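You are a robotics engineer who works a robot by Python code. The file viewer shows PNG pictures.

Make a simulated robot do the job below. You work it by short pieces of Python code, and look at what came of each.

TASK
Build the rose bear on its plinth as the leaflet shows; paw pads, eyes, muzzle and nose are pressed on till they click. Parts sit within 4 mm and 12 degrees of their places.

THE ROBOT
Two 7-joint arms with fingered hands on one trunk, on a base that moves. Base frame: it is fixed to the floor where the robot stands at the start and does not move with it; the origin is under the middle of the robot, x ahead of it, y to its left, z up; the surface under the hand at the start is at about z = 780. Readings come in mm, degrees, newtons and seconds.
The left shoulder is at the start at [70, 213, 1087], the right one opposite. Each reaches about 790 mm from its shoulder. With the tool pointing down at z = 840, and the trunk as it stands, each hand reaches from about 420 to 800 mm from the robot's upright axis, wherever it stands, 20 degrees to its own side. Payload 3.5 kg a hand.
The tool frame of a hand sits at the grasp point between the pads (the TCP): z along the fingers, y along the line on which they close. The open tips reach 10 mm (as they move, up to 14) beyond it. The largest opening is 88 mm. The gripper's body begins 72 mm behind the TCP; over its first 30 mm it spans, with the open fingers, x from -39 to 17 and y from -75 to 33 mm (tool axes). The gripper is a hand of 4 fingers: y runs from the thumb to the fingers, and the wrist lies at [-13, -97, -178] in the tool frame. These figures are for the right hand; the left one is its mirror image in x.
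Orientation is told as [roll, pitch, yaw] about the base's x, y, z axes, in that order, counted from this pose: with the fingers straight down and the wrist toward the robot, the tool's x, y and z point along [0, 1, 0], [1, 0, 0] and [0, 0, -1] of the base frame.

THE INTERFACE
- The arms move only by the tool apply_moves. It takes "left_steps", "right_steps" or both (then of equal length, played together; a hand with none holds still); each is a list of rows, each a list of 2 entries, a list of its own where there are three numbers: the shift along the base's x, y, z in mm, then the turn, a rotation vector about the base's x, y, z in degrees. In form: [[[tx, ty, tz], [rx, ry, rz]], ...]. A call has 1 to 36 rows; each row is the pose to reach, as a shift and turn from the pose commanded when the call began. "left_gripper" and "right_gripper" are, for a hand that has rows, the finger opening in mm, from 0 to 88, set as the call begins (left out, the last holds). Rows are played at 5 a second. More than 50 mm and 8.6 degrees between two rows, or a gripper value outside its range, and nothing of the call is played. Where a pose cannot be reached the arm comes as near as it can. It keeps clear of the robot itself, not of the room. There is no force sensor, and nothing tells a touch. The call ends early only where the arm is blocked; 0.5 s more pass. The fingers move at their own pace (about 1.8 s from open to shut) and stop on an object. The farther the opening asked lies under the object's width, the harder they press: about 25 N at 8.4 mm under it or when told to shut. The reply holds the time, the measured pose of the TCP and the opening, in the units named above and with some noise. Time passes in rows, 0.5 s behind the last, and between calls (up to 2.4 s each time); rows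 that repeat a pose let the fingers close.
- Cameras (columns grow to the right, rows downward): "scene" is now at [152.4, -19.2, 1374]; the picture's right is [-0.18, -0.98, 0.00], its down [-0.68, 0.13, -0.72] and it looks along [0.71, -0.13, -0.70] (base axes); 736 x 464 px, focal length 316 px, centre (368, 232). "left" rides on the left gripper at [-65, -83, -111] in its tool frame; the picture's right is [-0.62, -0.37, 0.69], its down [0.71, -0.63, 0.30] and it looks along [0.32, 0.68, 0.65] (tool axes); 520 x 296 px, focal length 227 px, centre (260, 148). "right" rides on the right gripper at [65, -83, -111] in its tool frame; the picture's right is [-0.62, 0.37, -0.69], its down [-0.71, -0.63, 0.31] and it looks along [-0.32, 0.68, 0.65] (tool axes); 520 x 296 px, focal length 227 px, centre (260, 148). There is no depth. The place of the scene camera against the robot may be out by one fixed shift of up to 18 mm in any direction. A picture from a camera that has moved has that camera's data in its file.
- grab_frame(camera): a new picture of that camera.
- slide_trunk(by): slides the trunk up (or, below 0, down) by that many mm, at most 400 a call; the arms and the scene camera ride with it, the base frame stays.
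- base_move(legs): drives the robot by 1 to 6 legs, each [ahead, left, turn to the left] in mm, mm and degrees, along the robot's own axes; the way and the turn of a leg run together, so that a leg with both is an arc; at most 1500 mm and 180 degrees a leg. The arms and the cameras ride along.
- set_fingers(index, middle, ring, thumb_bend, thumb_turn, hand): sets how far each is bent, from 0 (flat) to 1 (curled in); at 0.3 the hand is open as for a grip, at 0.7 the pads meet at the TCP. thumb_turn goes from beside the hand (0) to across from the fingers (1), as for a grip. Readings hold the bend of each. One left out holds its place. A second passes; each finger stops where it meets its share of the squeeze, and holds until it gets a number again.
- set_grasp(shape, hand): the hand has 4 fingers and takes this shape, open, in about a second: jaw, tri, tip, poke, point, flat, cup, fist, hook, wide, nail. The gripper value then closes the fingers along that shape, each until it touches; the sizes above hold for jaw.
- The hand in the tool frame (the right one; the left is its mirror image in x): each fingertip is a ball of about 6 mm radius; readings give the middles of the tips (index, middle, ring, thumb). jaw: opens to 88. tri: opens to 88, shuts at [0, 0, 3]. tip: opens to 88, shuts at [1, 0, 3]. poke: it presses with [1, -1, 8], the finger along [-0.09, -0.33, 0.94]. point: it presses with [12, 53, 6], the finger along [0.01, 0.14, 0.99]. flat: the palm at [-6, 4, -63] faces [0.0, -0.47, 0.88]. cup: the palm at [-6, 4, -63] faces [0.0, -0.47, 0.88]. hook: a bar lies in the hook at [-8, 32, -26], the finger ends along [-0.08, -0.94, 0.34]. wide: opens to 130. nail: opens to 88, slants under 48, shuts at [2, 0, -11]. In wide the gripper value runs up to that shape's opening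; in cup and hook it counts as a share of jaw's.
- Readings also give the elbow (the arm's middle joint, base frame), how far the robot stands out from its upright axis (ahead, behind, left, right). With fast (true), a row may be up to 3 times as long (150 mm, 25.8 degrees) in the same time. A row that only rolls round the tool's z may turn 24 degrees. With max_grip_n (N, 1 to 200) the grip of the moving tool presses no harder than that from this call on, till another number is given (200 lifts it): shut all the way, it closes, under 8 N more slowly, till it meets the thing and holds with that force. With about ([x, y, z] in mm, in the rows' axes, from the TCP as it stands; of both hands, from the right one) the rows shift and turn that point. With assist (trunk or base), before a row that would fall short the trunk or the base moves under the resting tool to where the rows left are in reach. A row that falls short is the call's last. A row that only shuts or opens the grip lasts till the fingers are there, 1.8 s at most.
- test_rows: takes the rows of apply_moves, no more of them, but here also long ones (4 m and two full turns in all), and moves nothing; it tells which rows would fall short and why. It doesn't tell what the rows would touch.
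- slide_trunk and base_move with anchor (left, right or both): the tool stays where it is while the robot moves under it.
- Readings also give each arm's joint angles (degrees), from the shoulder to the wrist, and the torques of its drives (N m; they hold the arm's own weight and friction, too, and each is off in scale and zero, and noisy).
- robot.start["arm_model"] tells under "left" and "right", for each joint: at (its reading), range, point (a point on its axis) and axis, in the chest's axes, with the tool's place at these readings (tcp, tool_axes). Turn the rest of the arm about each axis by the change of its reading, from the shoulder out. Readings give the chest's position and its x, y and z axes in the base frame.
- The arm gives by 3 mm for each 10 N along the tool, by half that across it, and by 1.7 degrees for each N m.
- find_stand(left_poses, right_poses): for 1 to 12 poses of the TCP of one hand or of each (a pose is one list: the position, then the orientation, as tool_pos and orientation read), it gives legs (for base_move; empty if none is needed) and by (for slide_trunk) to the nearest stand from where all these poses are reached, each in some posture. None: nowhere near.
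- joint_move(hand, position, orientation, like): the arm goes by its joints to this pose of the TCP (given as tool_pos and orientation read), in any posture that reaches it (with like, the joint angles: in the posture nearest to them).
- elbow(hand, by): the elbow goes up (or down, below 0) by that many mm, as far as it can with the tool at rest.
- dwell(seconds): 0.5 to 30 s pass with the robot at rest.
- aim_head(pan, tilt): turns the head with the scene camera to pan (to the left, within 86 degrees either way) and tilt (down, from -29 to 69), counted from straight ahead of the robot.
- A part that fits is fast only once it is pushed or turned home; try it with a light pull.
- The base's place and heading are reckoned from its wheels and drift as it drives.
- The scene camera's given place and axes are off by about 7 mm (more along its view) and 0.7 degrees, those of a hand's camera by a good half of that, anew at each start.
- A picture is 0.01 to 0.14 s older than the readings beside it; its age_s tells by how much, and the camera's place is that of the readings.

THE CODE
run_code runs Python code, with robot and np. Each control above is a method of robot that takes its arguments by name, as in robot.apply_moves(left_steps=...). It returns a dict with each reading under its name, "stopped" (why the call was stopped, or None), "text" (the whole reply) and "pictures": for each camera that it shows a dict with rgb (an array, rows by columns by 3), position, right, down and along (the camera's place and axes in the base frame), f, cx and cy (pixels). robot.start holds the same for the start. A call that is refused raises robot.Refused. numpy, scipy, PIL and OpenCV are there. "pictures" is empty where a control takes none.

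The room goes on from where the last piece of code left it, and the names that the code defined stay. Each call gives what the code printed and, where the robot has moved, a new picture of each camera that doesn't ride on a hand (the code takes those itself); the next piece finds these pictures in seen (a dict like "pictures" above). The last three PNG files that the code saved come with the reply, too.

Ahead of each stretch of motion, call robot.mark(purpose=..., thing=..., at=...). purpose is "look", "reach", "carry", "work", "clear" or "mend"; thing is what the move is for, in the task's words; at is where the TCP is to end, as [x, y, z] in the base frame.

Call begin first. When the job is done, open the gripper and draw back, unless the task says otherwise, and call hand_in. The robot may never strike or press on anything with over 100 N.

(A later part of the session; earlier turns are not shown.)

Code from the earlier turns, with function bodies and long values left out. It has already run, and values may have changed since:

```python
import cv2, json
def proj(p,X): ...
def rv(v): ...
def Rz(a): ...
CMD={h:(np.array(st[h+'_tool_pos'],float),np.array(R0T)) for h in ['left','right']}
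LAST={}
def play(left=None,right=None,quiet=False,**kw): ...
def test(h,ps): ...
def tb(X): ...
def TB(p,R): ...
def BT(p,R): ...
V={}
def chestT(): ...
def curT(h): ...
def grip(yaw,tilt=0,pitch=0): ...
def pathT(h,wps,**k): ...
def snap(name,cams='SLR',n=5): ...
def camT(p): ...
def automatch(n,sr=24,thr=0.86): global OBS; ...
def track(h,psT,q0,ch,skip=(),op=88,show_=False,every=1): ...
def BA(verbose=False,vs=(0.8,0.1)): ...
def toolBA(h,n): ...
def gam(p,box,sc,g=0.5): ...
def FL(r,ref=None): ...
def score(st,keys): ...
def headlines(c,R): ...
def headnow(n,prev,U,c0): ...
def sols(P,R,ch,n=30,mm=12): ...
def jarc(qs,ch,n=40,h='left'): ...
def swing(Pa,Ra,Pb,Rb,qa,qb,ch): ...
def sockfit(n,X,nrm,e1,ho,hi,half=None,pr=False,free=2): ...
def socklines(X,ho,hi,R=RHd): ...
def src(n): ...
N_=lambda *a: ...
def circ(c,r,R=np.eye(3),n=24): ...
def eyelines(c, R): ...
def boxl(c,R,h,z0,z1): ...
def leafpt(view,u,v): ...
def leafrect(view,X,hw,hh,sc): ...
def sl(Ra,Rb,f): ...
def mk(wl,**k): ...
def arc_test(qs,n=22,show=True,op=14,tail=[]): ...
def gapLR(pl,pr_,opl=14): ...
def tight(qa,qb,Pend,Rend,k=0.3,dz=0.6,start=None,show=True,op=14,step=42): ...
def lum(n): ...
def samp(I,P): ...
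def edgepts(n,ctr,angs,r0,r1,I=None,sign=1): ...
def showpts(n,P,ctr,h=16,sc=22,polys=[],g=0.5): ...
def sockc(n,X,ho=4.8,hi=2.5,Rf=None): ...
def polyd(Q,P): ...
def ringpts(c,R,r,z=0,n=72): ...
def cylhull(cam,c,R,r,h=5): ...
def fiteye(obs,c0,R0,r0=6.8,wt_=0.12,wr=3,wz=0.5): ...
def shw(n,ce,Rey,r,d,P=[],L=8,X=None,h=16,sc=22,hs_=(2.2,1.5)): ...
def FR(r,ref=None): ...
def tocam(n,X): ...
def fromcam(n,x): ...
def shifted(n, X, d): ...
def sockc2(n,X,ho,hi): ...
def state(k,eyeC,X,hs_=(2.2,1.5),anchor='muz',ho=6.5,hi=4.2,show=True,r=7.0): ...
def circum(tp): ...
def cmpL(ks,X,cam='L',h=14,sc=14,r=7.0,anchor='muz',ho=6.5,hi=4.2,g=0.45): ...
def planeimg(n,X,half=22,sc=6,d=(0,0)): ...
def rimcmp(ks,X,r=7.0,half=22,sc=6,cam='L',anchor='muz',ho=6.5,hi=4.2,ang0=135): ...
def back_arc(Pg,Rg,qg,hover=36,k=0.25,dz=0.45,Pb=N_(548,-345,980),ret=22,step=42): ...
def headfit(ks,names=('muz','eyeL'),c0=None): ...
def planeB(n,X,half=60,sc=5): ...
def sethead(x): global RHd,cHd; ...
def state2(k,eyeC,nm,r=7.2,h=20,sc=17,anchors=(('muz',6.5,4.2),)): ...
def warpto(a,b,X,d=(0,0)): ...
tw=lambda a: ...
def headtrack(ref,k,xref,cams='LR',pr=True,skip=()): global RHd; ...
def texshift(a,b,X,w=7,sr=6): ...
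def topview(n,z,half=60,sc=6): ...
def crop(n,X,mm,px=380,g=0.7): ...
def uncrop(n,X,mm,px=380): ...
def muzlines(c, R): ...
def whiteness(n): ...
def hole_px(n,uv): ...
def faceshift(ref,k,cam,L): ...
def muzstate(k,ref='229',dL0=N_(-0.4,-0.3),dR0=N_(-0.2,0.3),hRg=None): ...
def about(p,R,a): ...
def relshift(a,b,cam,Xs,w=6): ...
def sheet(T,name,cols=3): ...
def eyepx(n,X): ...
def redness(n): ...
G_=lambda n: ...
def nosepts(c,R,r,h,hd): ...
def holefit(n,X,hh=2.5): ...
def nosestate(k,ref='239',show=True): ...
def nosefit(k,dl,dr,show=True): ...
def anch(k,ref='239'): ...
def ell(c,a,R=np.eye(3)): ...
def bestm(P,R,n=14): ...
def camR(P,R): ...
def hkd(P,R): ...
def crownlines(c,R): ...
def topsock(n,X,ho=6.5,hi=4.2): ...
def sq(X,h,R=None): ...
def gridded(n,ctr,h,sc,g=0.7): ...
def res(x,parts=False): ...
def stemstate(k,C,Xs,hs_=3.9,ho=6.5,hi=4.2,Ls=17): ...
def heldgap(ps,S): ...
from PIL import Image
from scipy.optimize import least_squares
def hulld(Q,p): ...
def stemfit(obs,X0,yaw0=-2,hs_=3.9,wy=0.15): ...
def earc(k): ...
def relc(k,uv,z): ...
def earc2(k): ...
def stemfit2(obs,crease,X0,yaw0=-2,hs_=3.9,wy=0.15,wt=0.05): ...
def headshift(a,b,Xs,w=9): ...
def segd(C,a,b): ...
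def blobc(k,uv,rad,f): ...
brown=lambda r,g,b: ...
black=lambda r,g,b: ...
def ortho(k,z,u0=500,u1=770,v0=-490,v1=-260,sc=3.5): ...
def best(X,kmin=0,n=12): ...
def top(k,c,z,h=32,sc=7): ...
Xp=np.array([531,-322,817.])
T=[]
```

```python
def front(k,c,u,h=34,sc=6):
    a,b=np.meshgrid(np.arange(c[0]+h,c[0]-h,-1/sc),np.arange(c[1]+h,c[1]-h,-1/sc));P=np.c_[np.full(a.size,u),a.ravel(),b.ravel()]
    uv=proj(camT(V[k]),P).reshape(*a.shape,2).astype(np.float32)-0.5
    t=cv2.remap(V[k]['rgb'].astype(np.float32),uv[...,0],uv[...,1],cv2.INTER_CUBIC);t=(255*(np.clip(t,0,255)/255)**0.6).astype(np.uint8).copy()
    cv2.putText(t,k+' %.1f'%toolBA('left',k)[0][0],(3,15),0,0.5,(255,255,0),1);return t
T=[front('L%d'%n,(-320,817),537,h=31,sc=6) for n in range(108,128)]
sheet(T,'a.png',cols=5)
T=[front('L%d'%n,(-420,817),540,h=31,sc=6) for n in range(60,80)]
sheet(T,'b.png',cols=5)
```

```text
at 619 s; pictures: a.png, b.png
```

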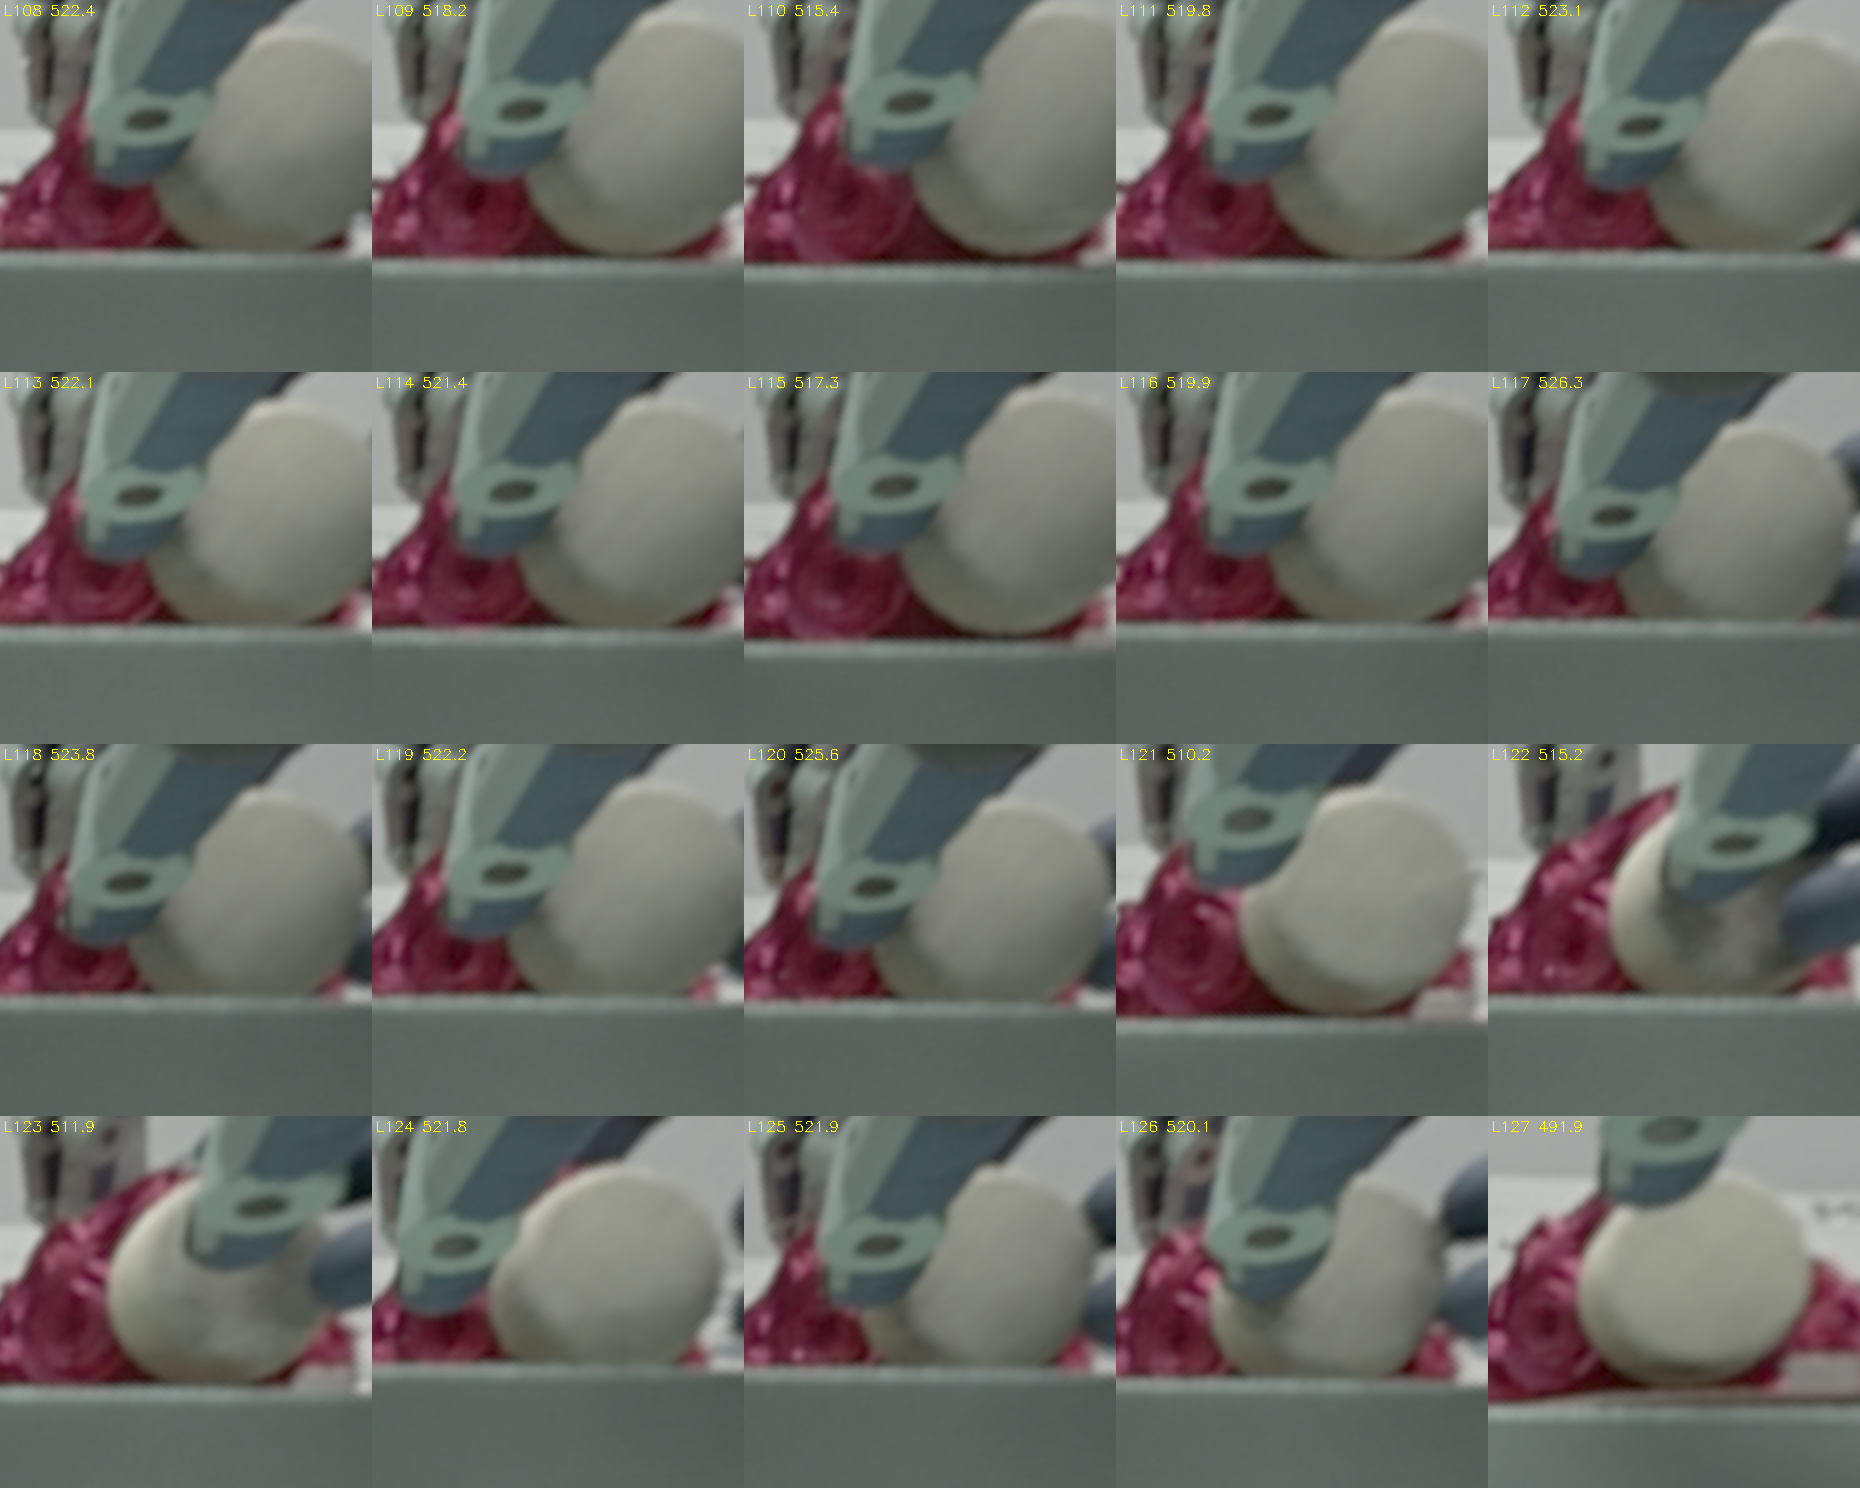

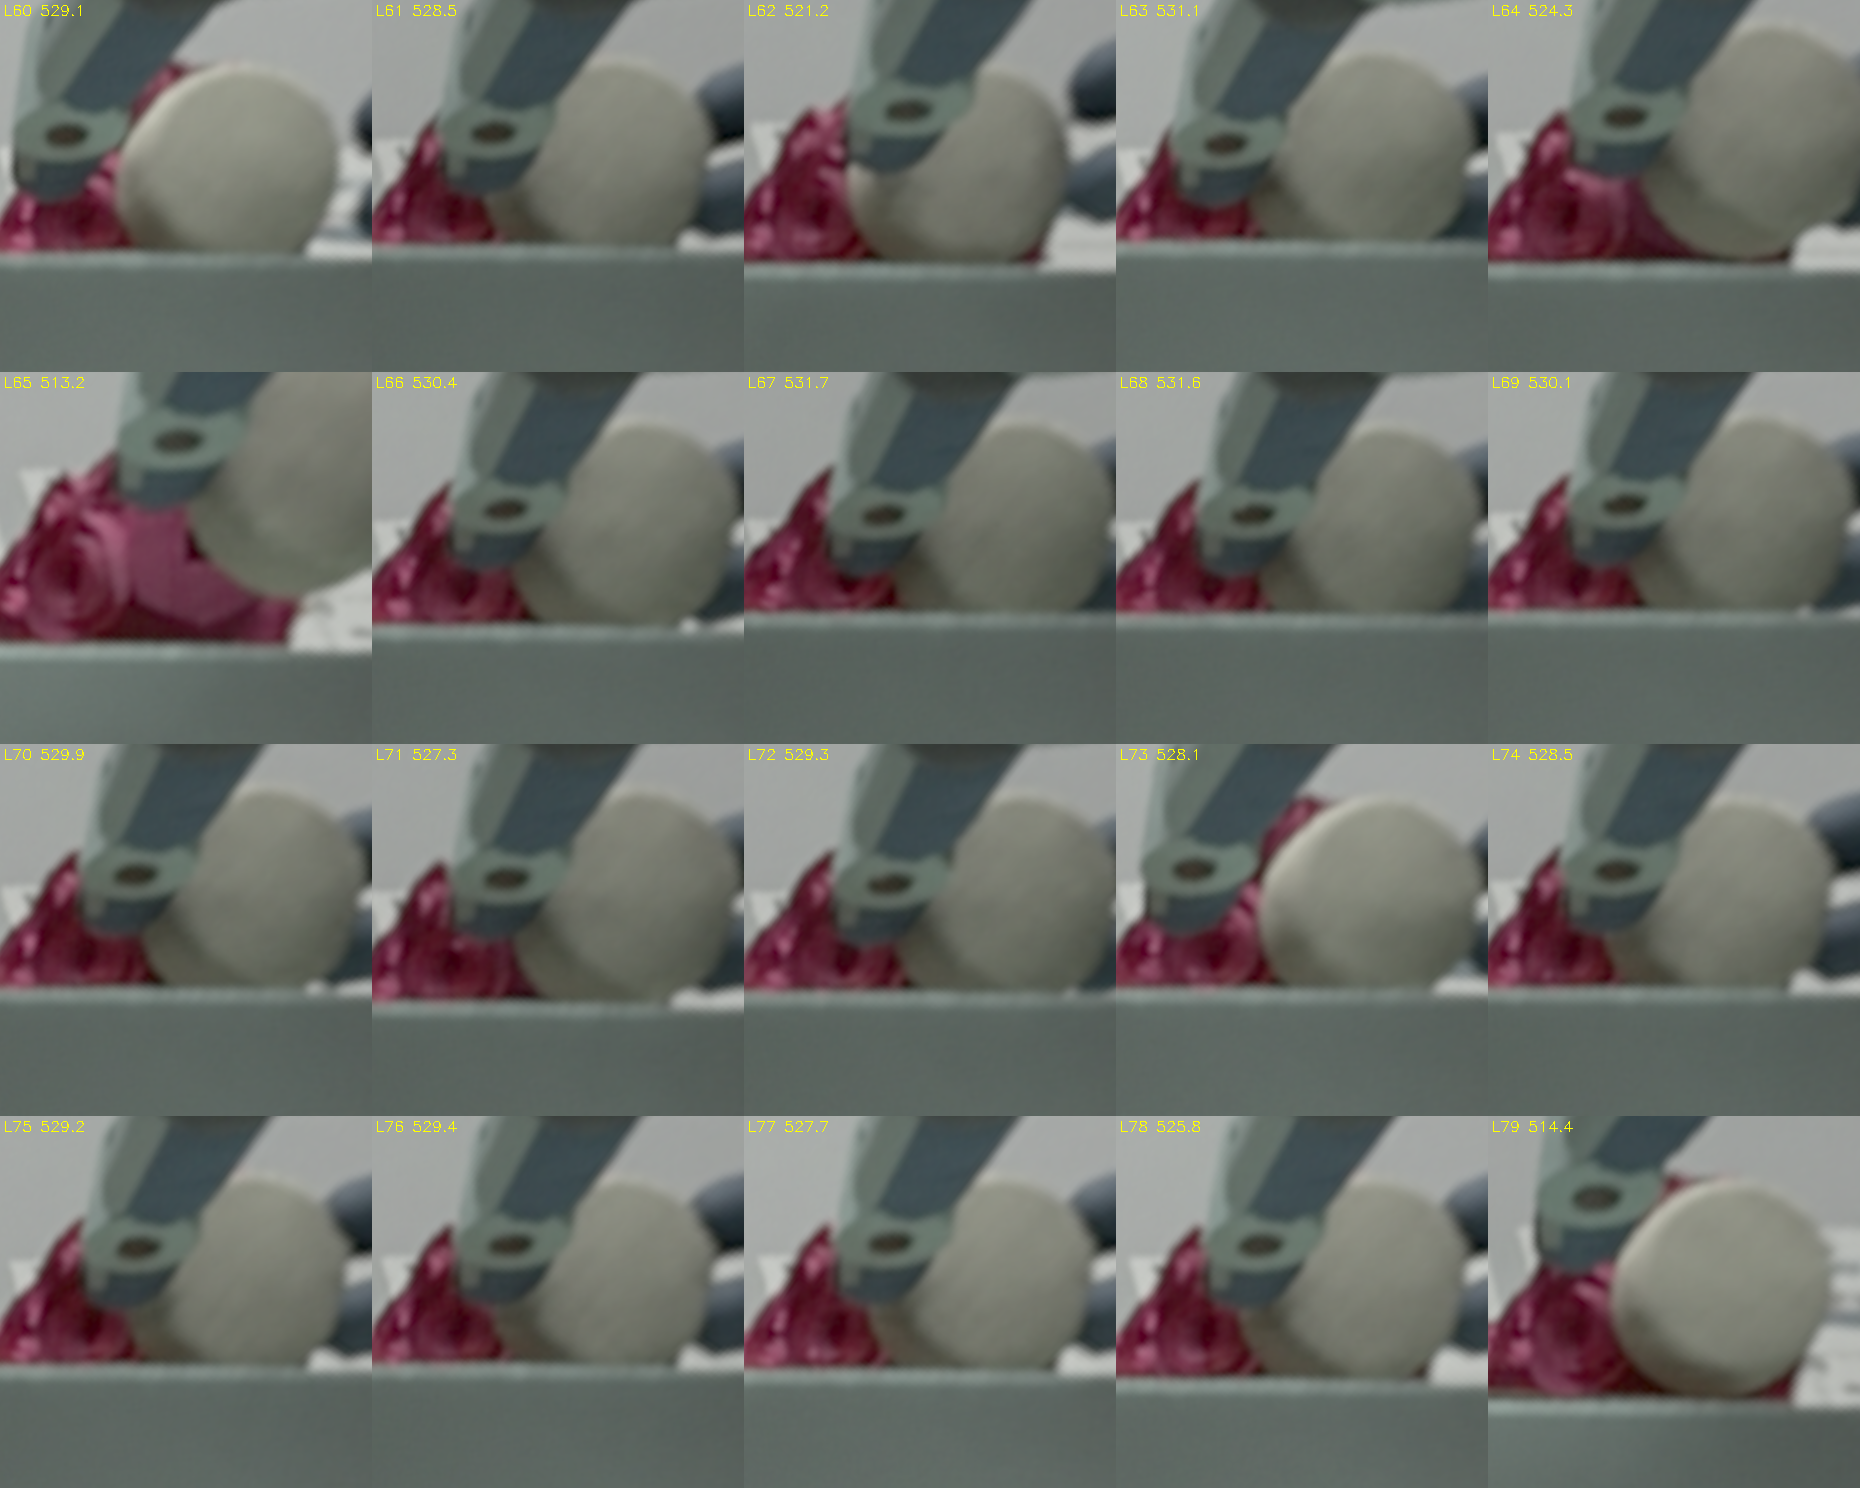

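```python
def frontraw(k,c,u,h=31,sc=6):
    a,b=np.meshgrid(np.arange(c[0]+h,c[0]-h,-1/sc),np.arange(c[1]+h,c[1]-h,-1/sc));P=np.c_[np.full(a.size,u),a.ravel(),b.ravel()]
    uv=proj(camT(V[k]),P).reshape(*a.shape,2).astype(np.float32)-0.5
    return cv2.remap(V[k]['rgb'].astype(np.float32),uv[...,0],uv[...,1],cv2.INTER_CUBIC)
def hp(I): 
    l=np.log(I[...,0]+10);return (l-cv2.GaussianBlur(l,(0,0),14)).astype(np.float32)
I0=frontraw('L123',(-320,817),537);tp=hp(I0)[180:245,25:92]
TT=[]
for k,c,u in[('L%d'%n,(-320,817),537) for n in(119,120,121,122,123,124,126,127)]+[('L%d'%n,(-420,817),540) for n in(60,62,71,73,77,78,79)]:
    I=frontraw(k,c,u);M=cv2.matchTemplate(hp(I)[150:290,0:150],tp,cv2.TM_CCOEFF_NORMED);_,q,_,(x,y)=cv2.minMaxLoc(M);y+=150
    dx,dy=x-25,y-180
    A=cv2.warpAffine(I,np.float32([[1,0,-dx],[0,1,-dy]]),I.shape[1::-1])
    ch=(A[...,0]-A[...,1])/(A[...,0]+A[...,1]+1e-3)
    es=[]
    for yy in(195,205,215,225):
        row=ch[yy];i=85+np.argmax(row[85:220]<0.22);es.append(i)
    print(k,round(q,2),(dx,dy),es)
    t=(255*(np.clip(A,0,255)/255)**0.6).astype(np.uint8).copy()[60:300,:300];t=np.ascontiguousarray(t)
    cv2.line(t,(110,0),(110,240),(0,255,0),1);cv2.putText(t,k,(3,15),0,0.5,(255,255,0),1);TT.append(t)
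sheet(TT,'a.png',cols=5)
```

```text
L119 0.65 (12, -3) [np.int64(85), np.int64(124), np.int64(127), np.int64(134)]
L120 0.75 (6, 22) [np.int64(125), np.int64(130), np.int64(136), np.int64(141)]
L121 0.86 (6, -4) [np.int64(118), np.int64(121), np.int64(124), np.int64(129)]
L122 0.84 (13, -9) [np.int64(108), np.int64(110), np.int64(113), np.int64(118)]
L123 1.0 (0, 0) [np.int64(108), np.int64(110), np.int64(113), np.int64(119)]
L124 0.79 (0, 14) [np.int64(120), np.int64(125), np.int64(130), np.int64(136)]
L126 0.76 (-10, 10) [np.int64(104), np.int64(106), np.int64(111), np.int64(116)]
L127 0.68 (-9, -3) [np.int64(98), np.int64(100), np.int64(104), np.int64(109)]
L60 0.77 (10, 19) [np.int64(109), np.int64(115), np.int64(122), np.int64(125)]
L62 0.77 (3, 2) [np.int64(101), np.int64(103), np.int64(107), np.int64(112)]
L71 0.69 (3, 25) [np.int64(145), np.int64(150), np.int64(158), np.int64(161)]
L73 0.68 (26, 8) [np.int64(122), np.int64(126), np.int64(130), np.int64(135)]
L77 0.67 (19, -1) [np.int64(105), np.int64(109), np.int64(111), np.int64(117)]
L78 0.75 (17, 5) [np.int64(107), np.int64(110), np.int64(114), np.int64(118)]
L79 0.85 (18, 5) [np.int64(107), np.int64(109), np.int64(113), np.int64(118)]
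at 619 s; pictures: a.png
```

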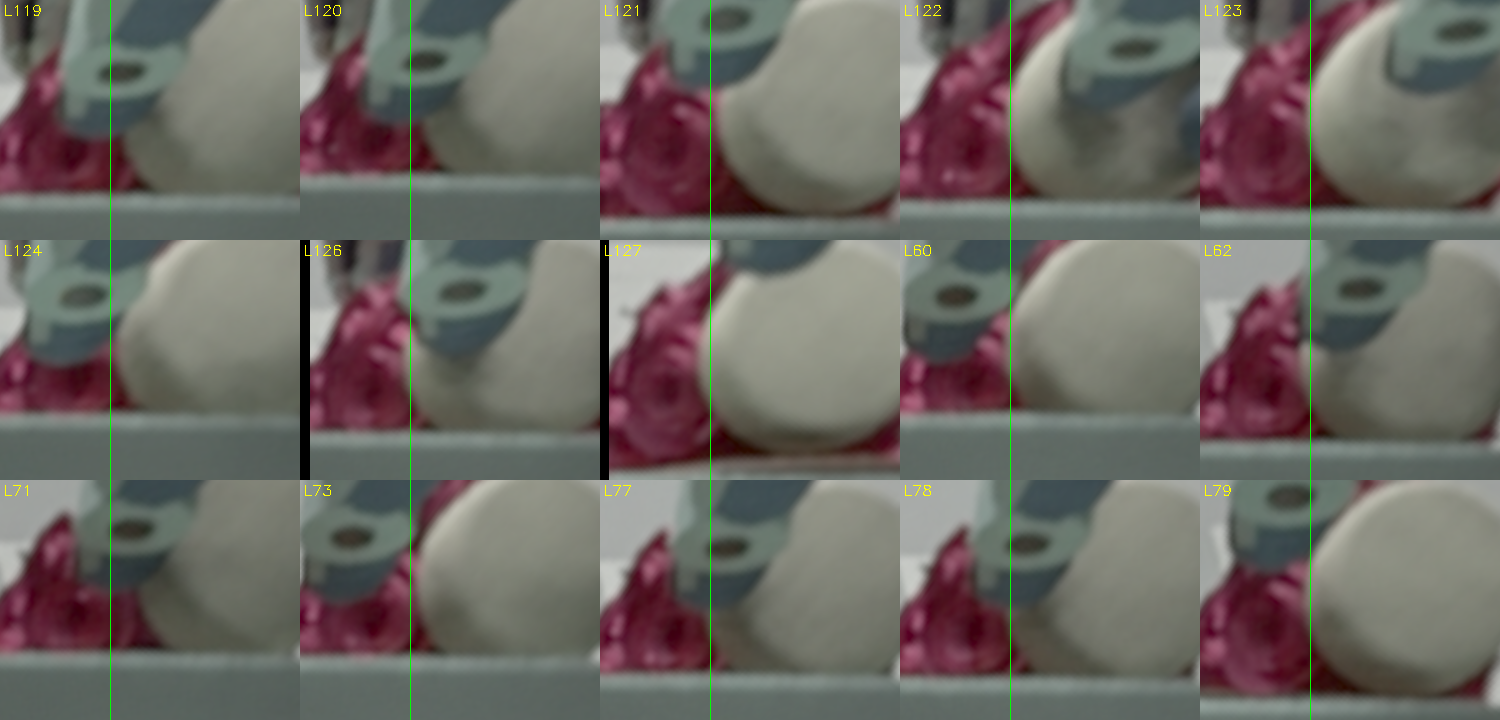

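```python
Xp=np.array([531,-317.5,817.])
for yaw,pit in((-93,0),(-93,15),(-93,25)):
    Rp=rv(np.array([0,-pit,0.]))@grip(yaw)
    print(yaw,pit,Rp.round(2).tolist())
    Pp=Xp-Rp@[-1,0,3]
    w=[((585,-315,1075),grip(-25)),((520,-310,990),rv(np.array([0,-pit*0.6,0.]))@grip(-70)),(Pp+[-8,0,75],Rp),(Pp+[0,0,35],Rp)]
    ps=pathT('left',w,step=36,blend=0.8)
    ps2=ps+[TB(Pp+[0,0,17],Rp),TB(Pp,Rp)]
    print(len(ps),test('left',ps2)[:300])
    print(track('left',[BT(*p) for p in ps2],LAST['left_joint angles'],chestT(),op=50,skip=('padL',),show_=True,every=2))
    print('gapLR',min(gapLR(BT(*p),curT('right'),50) for p in ps2))
```

```text
-93 0 [[1.0, -0.05, 0.0], [-0.05, -1.0, 0.0], [0.0, 0.0, -1.0]]
16 every row is in reach
left fingertips at the last pose, as now bent (base frame): [[476.0, -406.0, 817.0], [491.0, -409.0, 817.0], [510.0, -376.0, 867.0], [493.0, -349.0, 817.0]]
0 [ 643. -328. 1077.] [144.  -4.  17.  91.  30. -21.  22.] 0.0 [('earL', 33), ('crownOn', 43)] [('earL', 196)] 91
2 [ 604. -319. 1075.] [144.  11.  35. 103.  44.  -7.   6.] 0.0 [('earL', 32), ('crownOn', 44)] [('earL', 213)] 133
4 [ 575. -314. 1061.] [139.  24.  47. 112.  50.   3.  -8.] 0.0 [('earL', 39), ('crownOn', 54)] [('earL', 216)] 181
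6 [ 555. -313. 1036.] [135.  31.  49. 116.  45.   7. -23.] 0.0 [('earL', 41), ('head', 48)] [('earL', 205)] 209
8 [ 536. -311. 1010.] [129.  36.  51. 119.  40.   8. -39.] 0.0 [('eyeL', 43), ('head', 45)] [('earL', 193)] 227
10 [ 522. -311.  976.] [124.  39.  49. 118.  31.   6. -56.] 0.0 [('nose', 43), ('head', 44)] [('earL', 169)] 234
12 [ 523. -315.  922.] [115.  38.  46. 111.  21.   1. -75.] 0.0 [('nose', 25), ('collar', 29)] [('earL', 125)] 238
14 [ 530. -317.  867.] [106.  36.  44. 103.  15.  -2. -85.] 0.0 [('heart', 9), ('collar', 12)] [('earL', 95)] 239
16 [ 532. -318.  837.] [103.  33.  40. 100.   9.  -2. -86.] 0.0 [('legL', -5), ('heart', 1)] [('head', 89)] 236
17 [ 532. -318.  820.] [100.  32.  40.  98.   7.  -2. -87.] 0.0 [('legL', -11), ('heart', -3)] [('armL', 77)] 236
(array([100.05,  32.04,  39.61,  97.53,   7.39,  -1.91, -87.33]), array([ -0.,  19., -11.,  77.,  91.]))
gapLR 53.705788941745794
-93 15 [[0.96, -0.05, 0.26], [-0.05, -1.0, 0.0], [0.26, -0.01, -0.97]]
16 every row is in reach
left fingertips at the last pose, as now bent (base frame): [[476.0, -406.0, 815.0], [491.0, -409.0, 819.0], [496.0, -375.0, 871.0], [493.0, -349.0, 818.0]]
0 [ 643. -328. 1077.] [144.  -4.  17.  91.  30. -21.  22.] 0.0 [('earL', 33), ('crownOn', 43)] [('earL', 196)] 91
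2 [ 603. -319. 1075.] [144.  11.  35. 104.  43.  -7.   6.] 0.0 [('earL', 32), ('crownOn', 44)] [('earL', 213)] 133
4 [ 574. -314. 1060.] [139.  23.  47. 112.  50.   4.  -8.] 0.0 [('earL', 39), ('crownOn', 54)] [('earL', 217)] 178
6 [ 554. -313. 1035.] [135.  28.  49. 118.  46.  11. -21.] 0.0 [('earL', 44), ('head', 49)] [('earL', 209)] 202
8 [ 535. -311. 1009.] [130.  34.  50. 123.  42.  16. -38.] 0.0 [('eyeL', 46), ('head', 47)] [('earL', 202)] 222
10 [ 522. -311.  975.] [123.  38.  51. 123.  36.  19. -57.] 0.0 [('nose', 46), ('eyeL', 47)] [('earL', 186)] 233
12 [ 523. -315.  922.] [114.  37.  48. 119.  26.  19. -78.] 0.0 [('collar', 32), ('nose', 33)] [('earL', 154)] 237
14 [ 529. -317.  867.] [106.  35.  45. 112.  17.  18. -91.] 0.0 [('heart', 10), ('legL', 21)] [('eyeL', 127)] 238
16 [ 531. -318.  837.] [101.  34.  44. 109.  13.  19. -95.] 0.0 [('legL', -2), ('heart', 14)] [('armL', 113)] 238
17 [ 531. -318.  820.] [ 98.  33.  44. 107.  11.  19. -96.] 0.0 [('legL', -10), ('plinth', 11)] [('armL', 102)] 238
(array([ 98.32,  33.47,  43.5 , 106.57,  11.16,  19.34, -96.19]), array([ -0.,  19., -10., 102.,  91.]))
gapLR 49.80753708246223
-93 25 [[0.91, -0.05, 0.42], [-0.05, -1.0, 0.0], [0.42, -0.02, -0.91]]
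17 every row is in reach
left fingertips at the last pose, as now bent (base frame): [[477.0, -406.0, 814.0], [490.0, -409.0, 820.0], [487.0, -374.0, 872.0], [493.0, -349.0, 818.0]]
0 [ 644. -328. 1077.] [144.  -4.  17.  91.  30. -21.  22.] 0.0 [('earL', 33), ('crownOn', 43)] [('earL', 196)] 91
2 [ 605. -320. 1075.] [144.  11.  35. 103.  44.  -7.   6.] 0.0 [('earL', 32), ('crownOn', 44)] [('earL', 212)] 133
4 [ 576. -314. 1063.] [139.  22.  47. 112.  51.   4.  -7.] 0.0 [('earL', 40), ('crownOn', 54)] [('earL', 218)] 175
6 [ 558. -313. 1039.] [136.  26.  49. 119.  49.  13. -18.] 0.0 [('earL', 43), ('head', 50)] [('earL', 213)] 194
8 [ 540. -312. 1016.] [131.  31.  51. 124.  45.  20. -32.] 0.0 [('head', 48), ('eyeL', 49)] [('earL', 209)] 211
10 [ 524. -311.  988.] [125.  35.  52. 127.  40.  26. -49.] 0.0 [('eyeL', 48), ('head', 51)] [('earL', 204)] 212
12 [ 521. -314.  944.] [118.  35.  49. 125.  31.  30. -69.] 0.0 [('nose', 37), ('muzzle', 42)] [('earL', 183)] 221
14 [ 525. -317.  891.] [109.  34.  45. 120.  21.  31. -89.] 0.0 [('heart', 21), ('collar', 31)] [('eyeL', 157)] 228
16 [ 531. -318.  855.] [104.  33.  43. 115.  14.  32. -96.] 0.0 [('legL', 12), ('heart', 12)] [('armL', 139)] 235
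18 [ 531. -318.  820.] [  98.   31.   41.  111.    9.   33. -101.] 0.0 [('legL', -8), ('plinth', 10)] [('armL', 119)] 235
(array([  97.93,   31.17,   41.45,  110.9 ,    8.66,   33.23, -100.61]), array([ -0.,  17.,  -8., 119.,  91.]))
gapLR 48.568888718124896
at 619 s; pictures: scene
```

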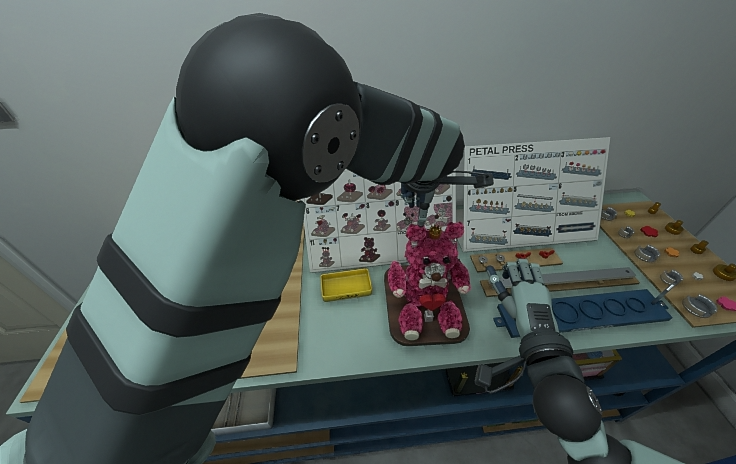

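```python
Rp=rv(np.array([0,-30.,0]))@grip(-90);Rp=Rz(-3)@Rp
Pp=Xp-Rp@[-1,0,3]
Ph=Pp-Rp[:,2]*32
w=[((585,-315,1075),grip(-25)),((512,-310,990),rv(np.array([0,-18.,0]))@grip(-70)),(Pp-Rp[:,2]*75,Rp),(Ph,Rp)]
ps=pathT('left',w,step=40,blend=0.8)
t=test('left',ps+[TB(Pp,Rp)]);print(len(ps),t[:100],Ph,Pp)
print(track('left',[BT(*p) for p in ps],LAST['left_joint angles'],chestT(),op=56,skip=('padL',)))
print('gapLR',min(gapLR(BT(*p),curT('right'),56) for p in ps))
assert 'every row is in reach' in t
robot.mark(purpose='reach',thing='paw pad',at=tb(Pp).round().tolist())
r=robot.set_grasp(shape='tip',hand='left');LAST.update(r)
def tipsT(r):
    p=np.array(r['left_tool_pos']);o=r['left_orientation'];R=CMD['left'][1]
    return (np.array(r['left_fingertips'])-p)@R
print(r['left_opening'],r['left_bend']);print(tipsT(r).round(1))
r=play(left=ps,left_gripper=54)
print(tipsT(r).round(1))
snap('277','SLR')
try: automatch('L277')
except Exception as e: print(e)
automatch('R277');BA()
Image.fromarray(gam(V['L277'],(130,40,470,296),4,0.7)).save('a.png')
```

```text
17 every row is in reach
left fingertips at the last pose, as now bent (base frame): [[477.0, -406.0, 8 [ 514.39 -316.63  847.81] [ 530.37 -317.47  820.1 ]
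(array([  98.83,   33.39,   44.53,  118.79,   10.86,   42.75, -103.14]), array([ -0.,  14.,  17., 154.,  91.]))
gapLR 46.016743007033185
81.8 [0.32, 0.9, 0.95, 0.3, 0.98]
[[ 384.8 -615.2 1098.7]
 [ 336.  -596.1 1135.7]
 [ 333.7 -582.4 1146.3]
 [ 287.6 -599.1 1099.7]]
left pos [ 470.4 -376.7  848.2] rpy [30.4, -0.1, -100.0] err [-0.34 -1.71  0.39] [-0.17 -0.38 -0.13] open 54.1 
  q [117.9, -8.5, 3.6, 119.3, -20.3, 45.0, -71.5] elb [408.6, -233.3, 1299.2] tq [12.71, 2.1, -0.06, -0.31, -0.39, 0.39, 0.12]
  t 623.8 chest [39.5, -160.4, 1188.5] base [39.6, -160.2, -37.8]
[[-884.6 -323.2  465.4]
 [-895.3 -288.7  509.1]
 [-885.5 -288.4  520.9]
 [-874.5 -256.7  471.4]]
L277 few 3
R277 23 21 shift px [-0.22 -1.23]
at 624 s; pictures: scene, a.png
```

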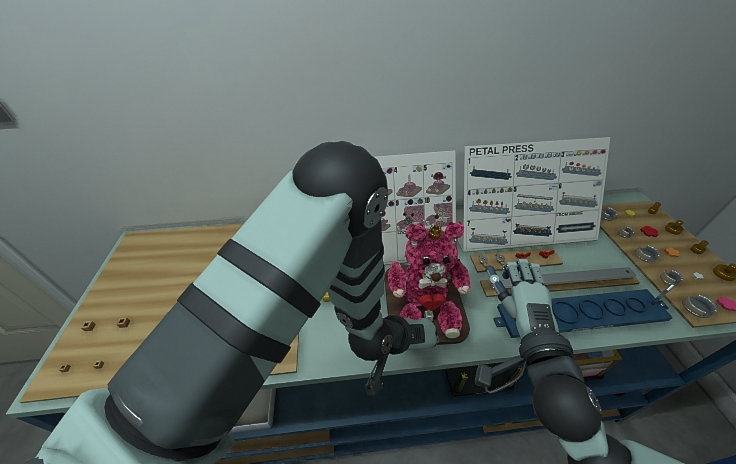

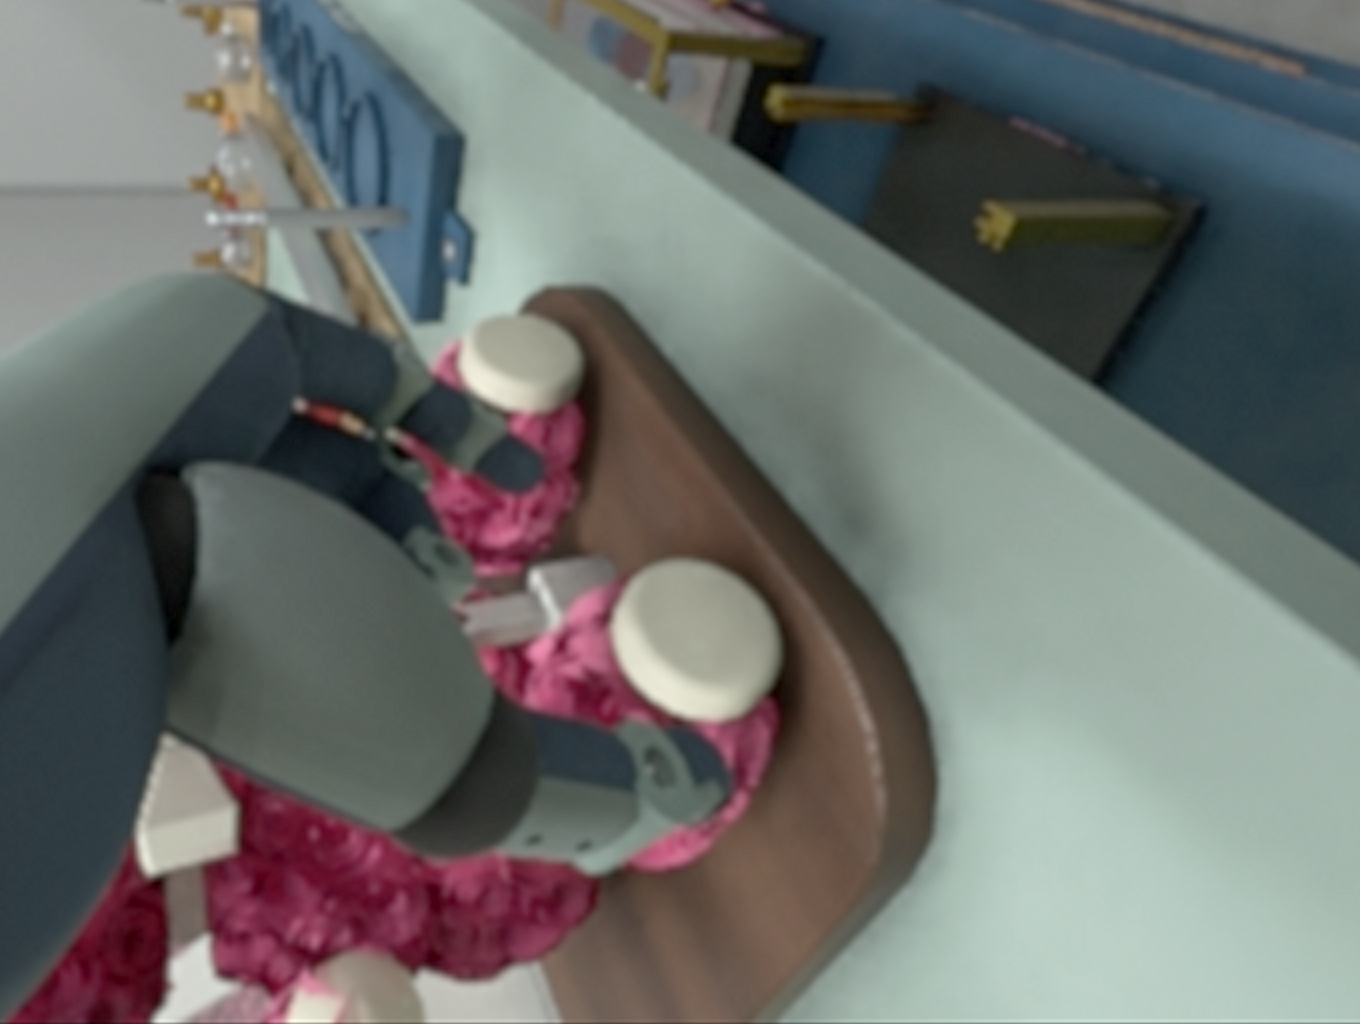

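```python
print(np.round(LAST['left_fingertips'],1))
def padpts(c,yaw=-3,r=16,t=10.4,rf=3):
    a=np.linspace(0,2*np.pi,72,endpoint=False);R=Rz(yaw);L=[]
    for x,rr in[(t/2,r),(-t/2+rf,r),(-t/2+rf*0.3,r-rf*0.3),(-t/2,r-rf)]:
        L.append(np.c_[np.full(72,x),rr*np.cos(a),rr*np.sin(a)]@R.T+c)
    return np.vstack(L)
def padmask(k,c0):
    I=V[k]['rgb'].astype(float);m=((I[...,1]>0.88*I[...,0])&(I[...,0]>0.97*I[...,1])&(I[...,1]>1.02*I[...,2])&(I[...,1]>95)).astype(np.uint8)
    n,lab=cv2.connectedComponents(m);return lab==lab[int(c0[1]),int(c0[0])]
def padedge(k,c0,rmax=30):
    I=V[k]['rgb'][...,1].astype(np.float32);E_=[]
    for a in np.arange(0,360,10):
        d=np.array([np.cos(np.radians(a)),np.sin(np.radians(a))]);s=np.arange(10,rmax,0.1);P=(c0+s[:,None]*d-0.5).astype(np.float32)
        g=cv2.remap(I,P[:,0][None],P[:,1][None],cv2.INTER_CUBIC)[0];gr=np.gradient(cv2.GaussianBlur(g[None],(0,0),3)[0]);i=np.argmin(gr);E_.append((c0+s[i]*d,-gr[i]*10))
    return E_
def padfit(k,c0,X0,zfix=None):
    E_=[e for e,g in padedge(k,np.array(c0,float)) if g>12]
    f=lambda x:np.r_[[hulld(proj(camT(V[k]),padpts(x)),e) for e in E_],0 if zfix is None else 0.7*(x[2]-zfix)]
    s=least_squares(f,X0,loss='soft_l1',f_scale=0.3,jac=lambda x:np.array([(f(x+0.1*e)-f(x-0.1*e))/0.2 for e in np.eye(3)]).T)
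    print(k,s.x.round(2),len(E_),np.abs(s.fun).mean().round(2));return s.x,E_
c0=np.array([130+697/4,40+640/4])
Xa,E_=padfit('L277',c0,Xp);Xb,E_=padfit('L277',c0,Xp,817)
p,R=toolBA('left','L277');print(p,(Xa-p)@R,(Xb-p)@R)
Q=proj(camT(V['L277']),padpts(Xb));Hh=cv2.convexHull(Q.astype(np.float32))[:,0]
Image.fromarray(showpts('L277',E_,np.round(c0),35,14,polys=[Hh],g=0.8)).save('a.png')
```

```text
[[  0.3  33.1   2.8]
 [  6.8  -3.  -40.3]
 [ 20.9  -5.8 -45.7]
 [  0.5 -34.4   2.7]]
L277 [ 534.48 -318.99  816.66] 36 0.26
L277 [ 534.32 -318.89  816.78] 36 0.26
[ 513.37 -317.72  846.89] [ 3.1   0.1  36.76] [ 3.02  0.01 36.57]
at 624 s; pictures: a.png
```

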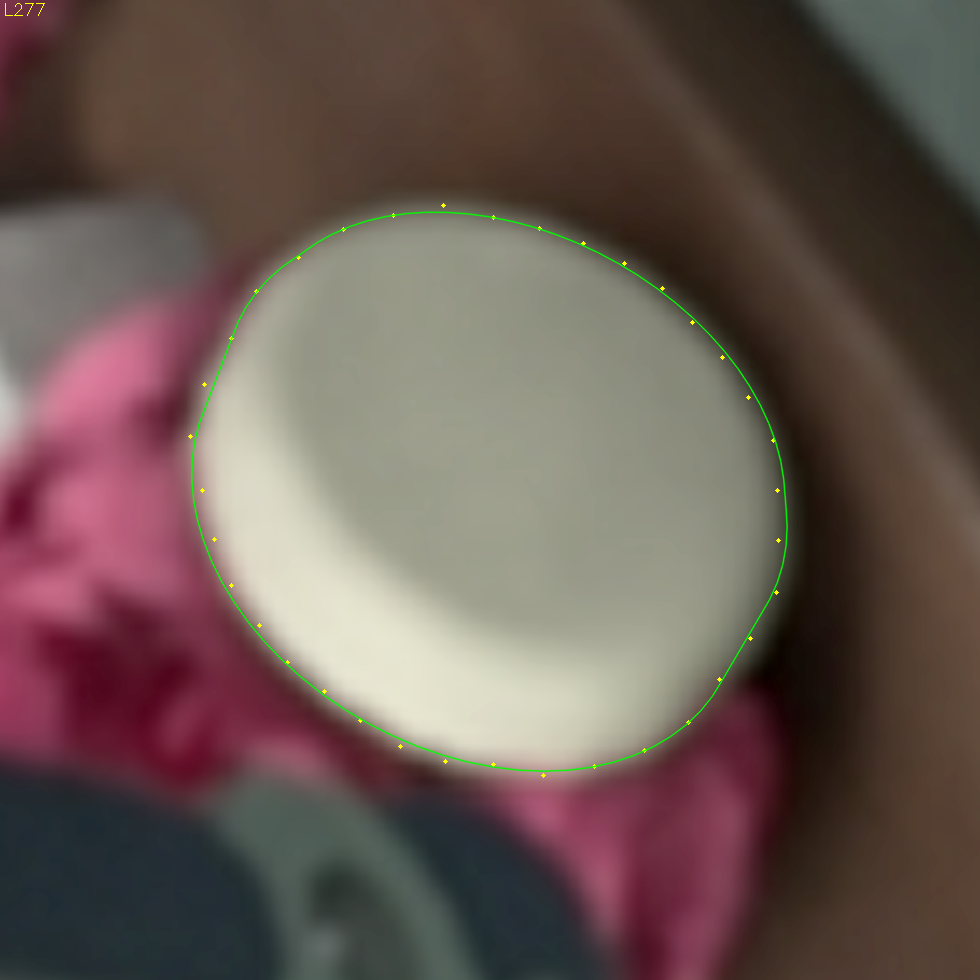

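```python
pc,Rc=curT('left')
Pg=pc+Rc@np.array([2.0,0.6,33.4])
ps=pathT('left',[(Pg,Rc)],n=4);t=test('left',ps);assert 'every row is in reach' in t
r=play(left=ps,left_gripper=46)
tqL0=np.array(r['left_joint torques']);print(np.round(r['left_fingertips'],1))
snap('278','L')
p,R=toolBA('left','L278');print(p,(Xb-p)@R)
c0=proj(camT(V['L278']),Xb)
Q=proj(camT(V['L278']),padpts(Xb));Hh=cv2.convexHull(Q.astype(np.float32))[:,0]
Image.fromarray(showpts('L278',[],np.round(c0),55,10,polys=[Hh],g=0.8)).save('a.png')
```

```text
left pos [ 489.2 -378.   820.3] rpy [30.3, -0.1, -99.8] err [0.4  0.74 0.41] [-0.15 -0.28  0.07] open 43.1 
  q [111.9, -7.3, 1.0, 112.5, -22.8, 43.4, -73.6] elb [423.4, -236.0, 1270.2] tq [12.71, 1.46, -0.14, -0.79, -0.53, 0.38, 0.06]
  t 624.8 chest [39.8, -160.5, 1188.5] base [39.6, -160.2, -37.8]
[[  0.1  26.7   2.5]
 [  6.8  -3.  -40.3]
 [ 20.9  -5.8 -45.7]
 [ -0.1 -28.    3. ]]
[ 532.67 -317.99  820.01] [-0.15  0.82  3.65]
at 625 s; pictures: scene, a.png
```

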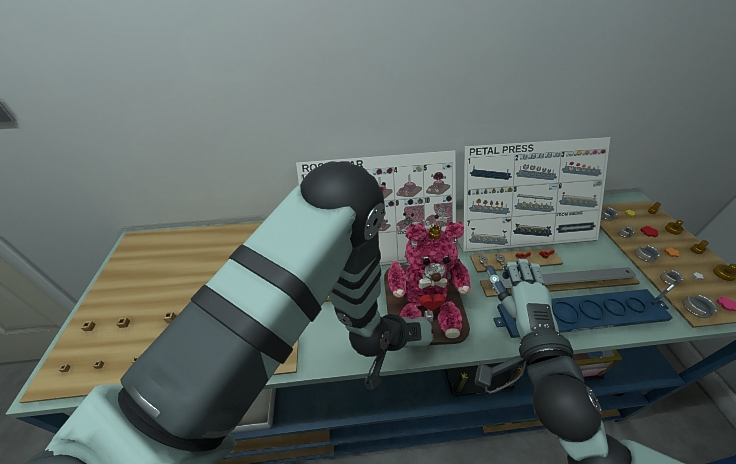

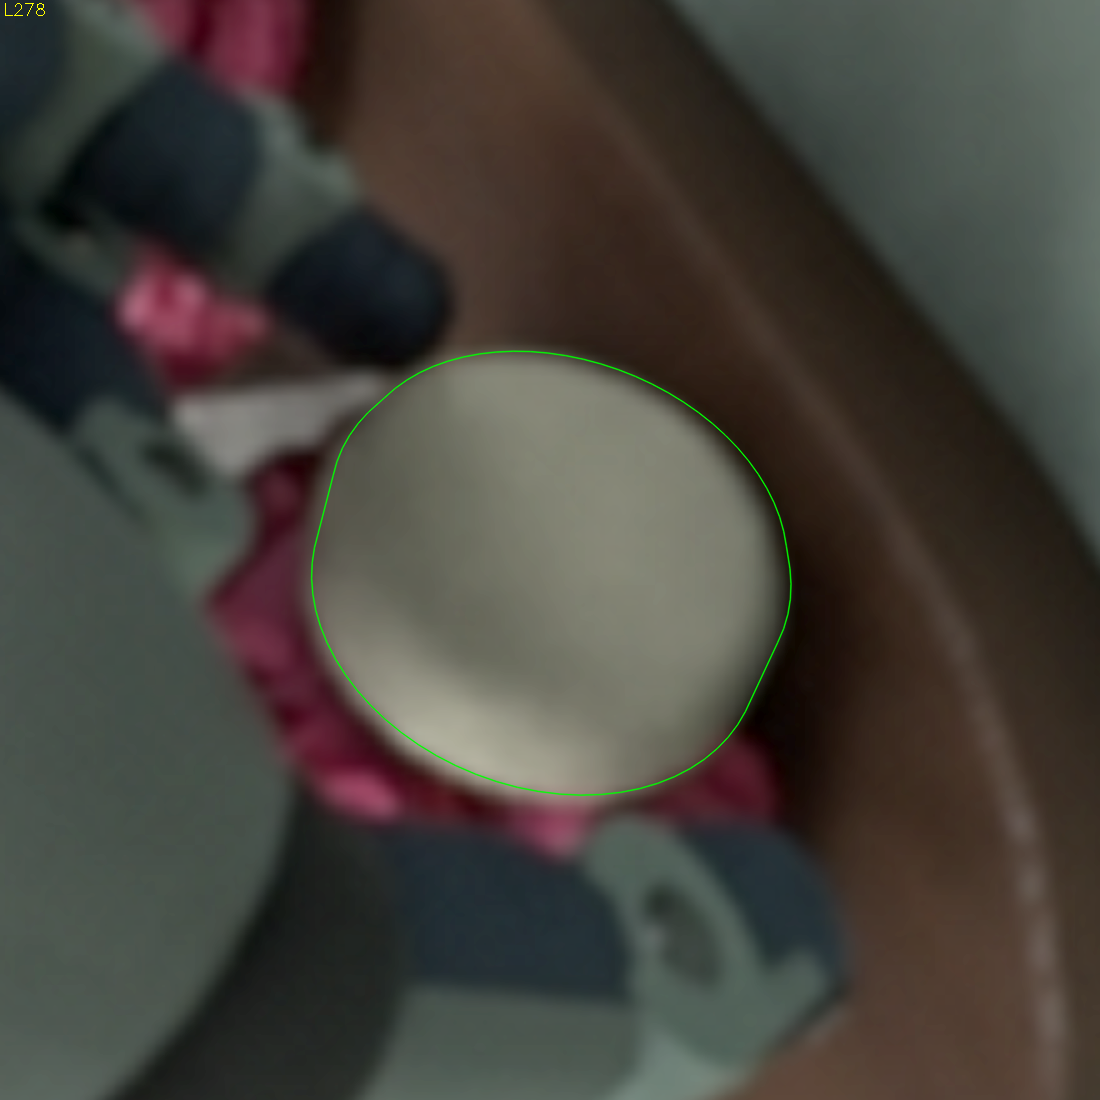

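```python
pc,Rc=curT('left')
robot.mark(purpose='work',thing='paw pad',at=tb(pc+[-4,0.2,0]).round().tolist())
ps=[TB(pc+Rc@np.array([0,0.5*f,0.2*f]),Rc) for f in(0.5,0.8,0.9,1)]
r=play(left=ps,left_gripper=0,max_grip_n=9);FL(r);print(np.round(r['left_fingertips'],1))
tqL0=np.array(r['left_joint torques'])
snap('279','L')
Image.fromarray(showpts('L279',[],np.round(c0),55,10,polys=[Hh],g=0.8)).save('a.png')
```

```text
left pos [ 488.6 -380.1  820.3] rpy [30.1, -0.1, -99.9] err [-0.21 -0.85  0.59] [-0.12 -0.08 -0.03] open 26.8 
  q [111.9, -7.4, 1.2, 112.4, -22.6, 43.4, -73.4] elb [423.7, -238.2, 1270.0] tq [12.85, 1.57, -1.12, -1.24, -0.01, 0.63, 0.04]
  t 626.8 chest [39.2, -160.5, 1188.5] base [39.6, -160.2, -37.8]
   F [ 2.1  0.3 -1.2]
[[ -0.1  18.4   3.3]
 [  7.1  -3.6 -46.8]
 [ 21.6  -6.1 -52.9]
 [  0.3 -19.8   2. ]]
at 627 s; pictures: scene, a.png
```

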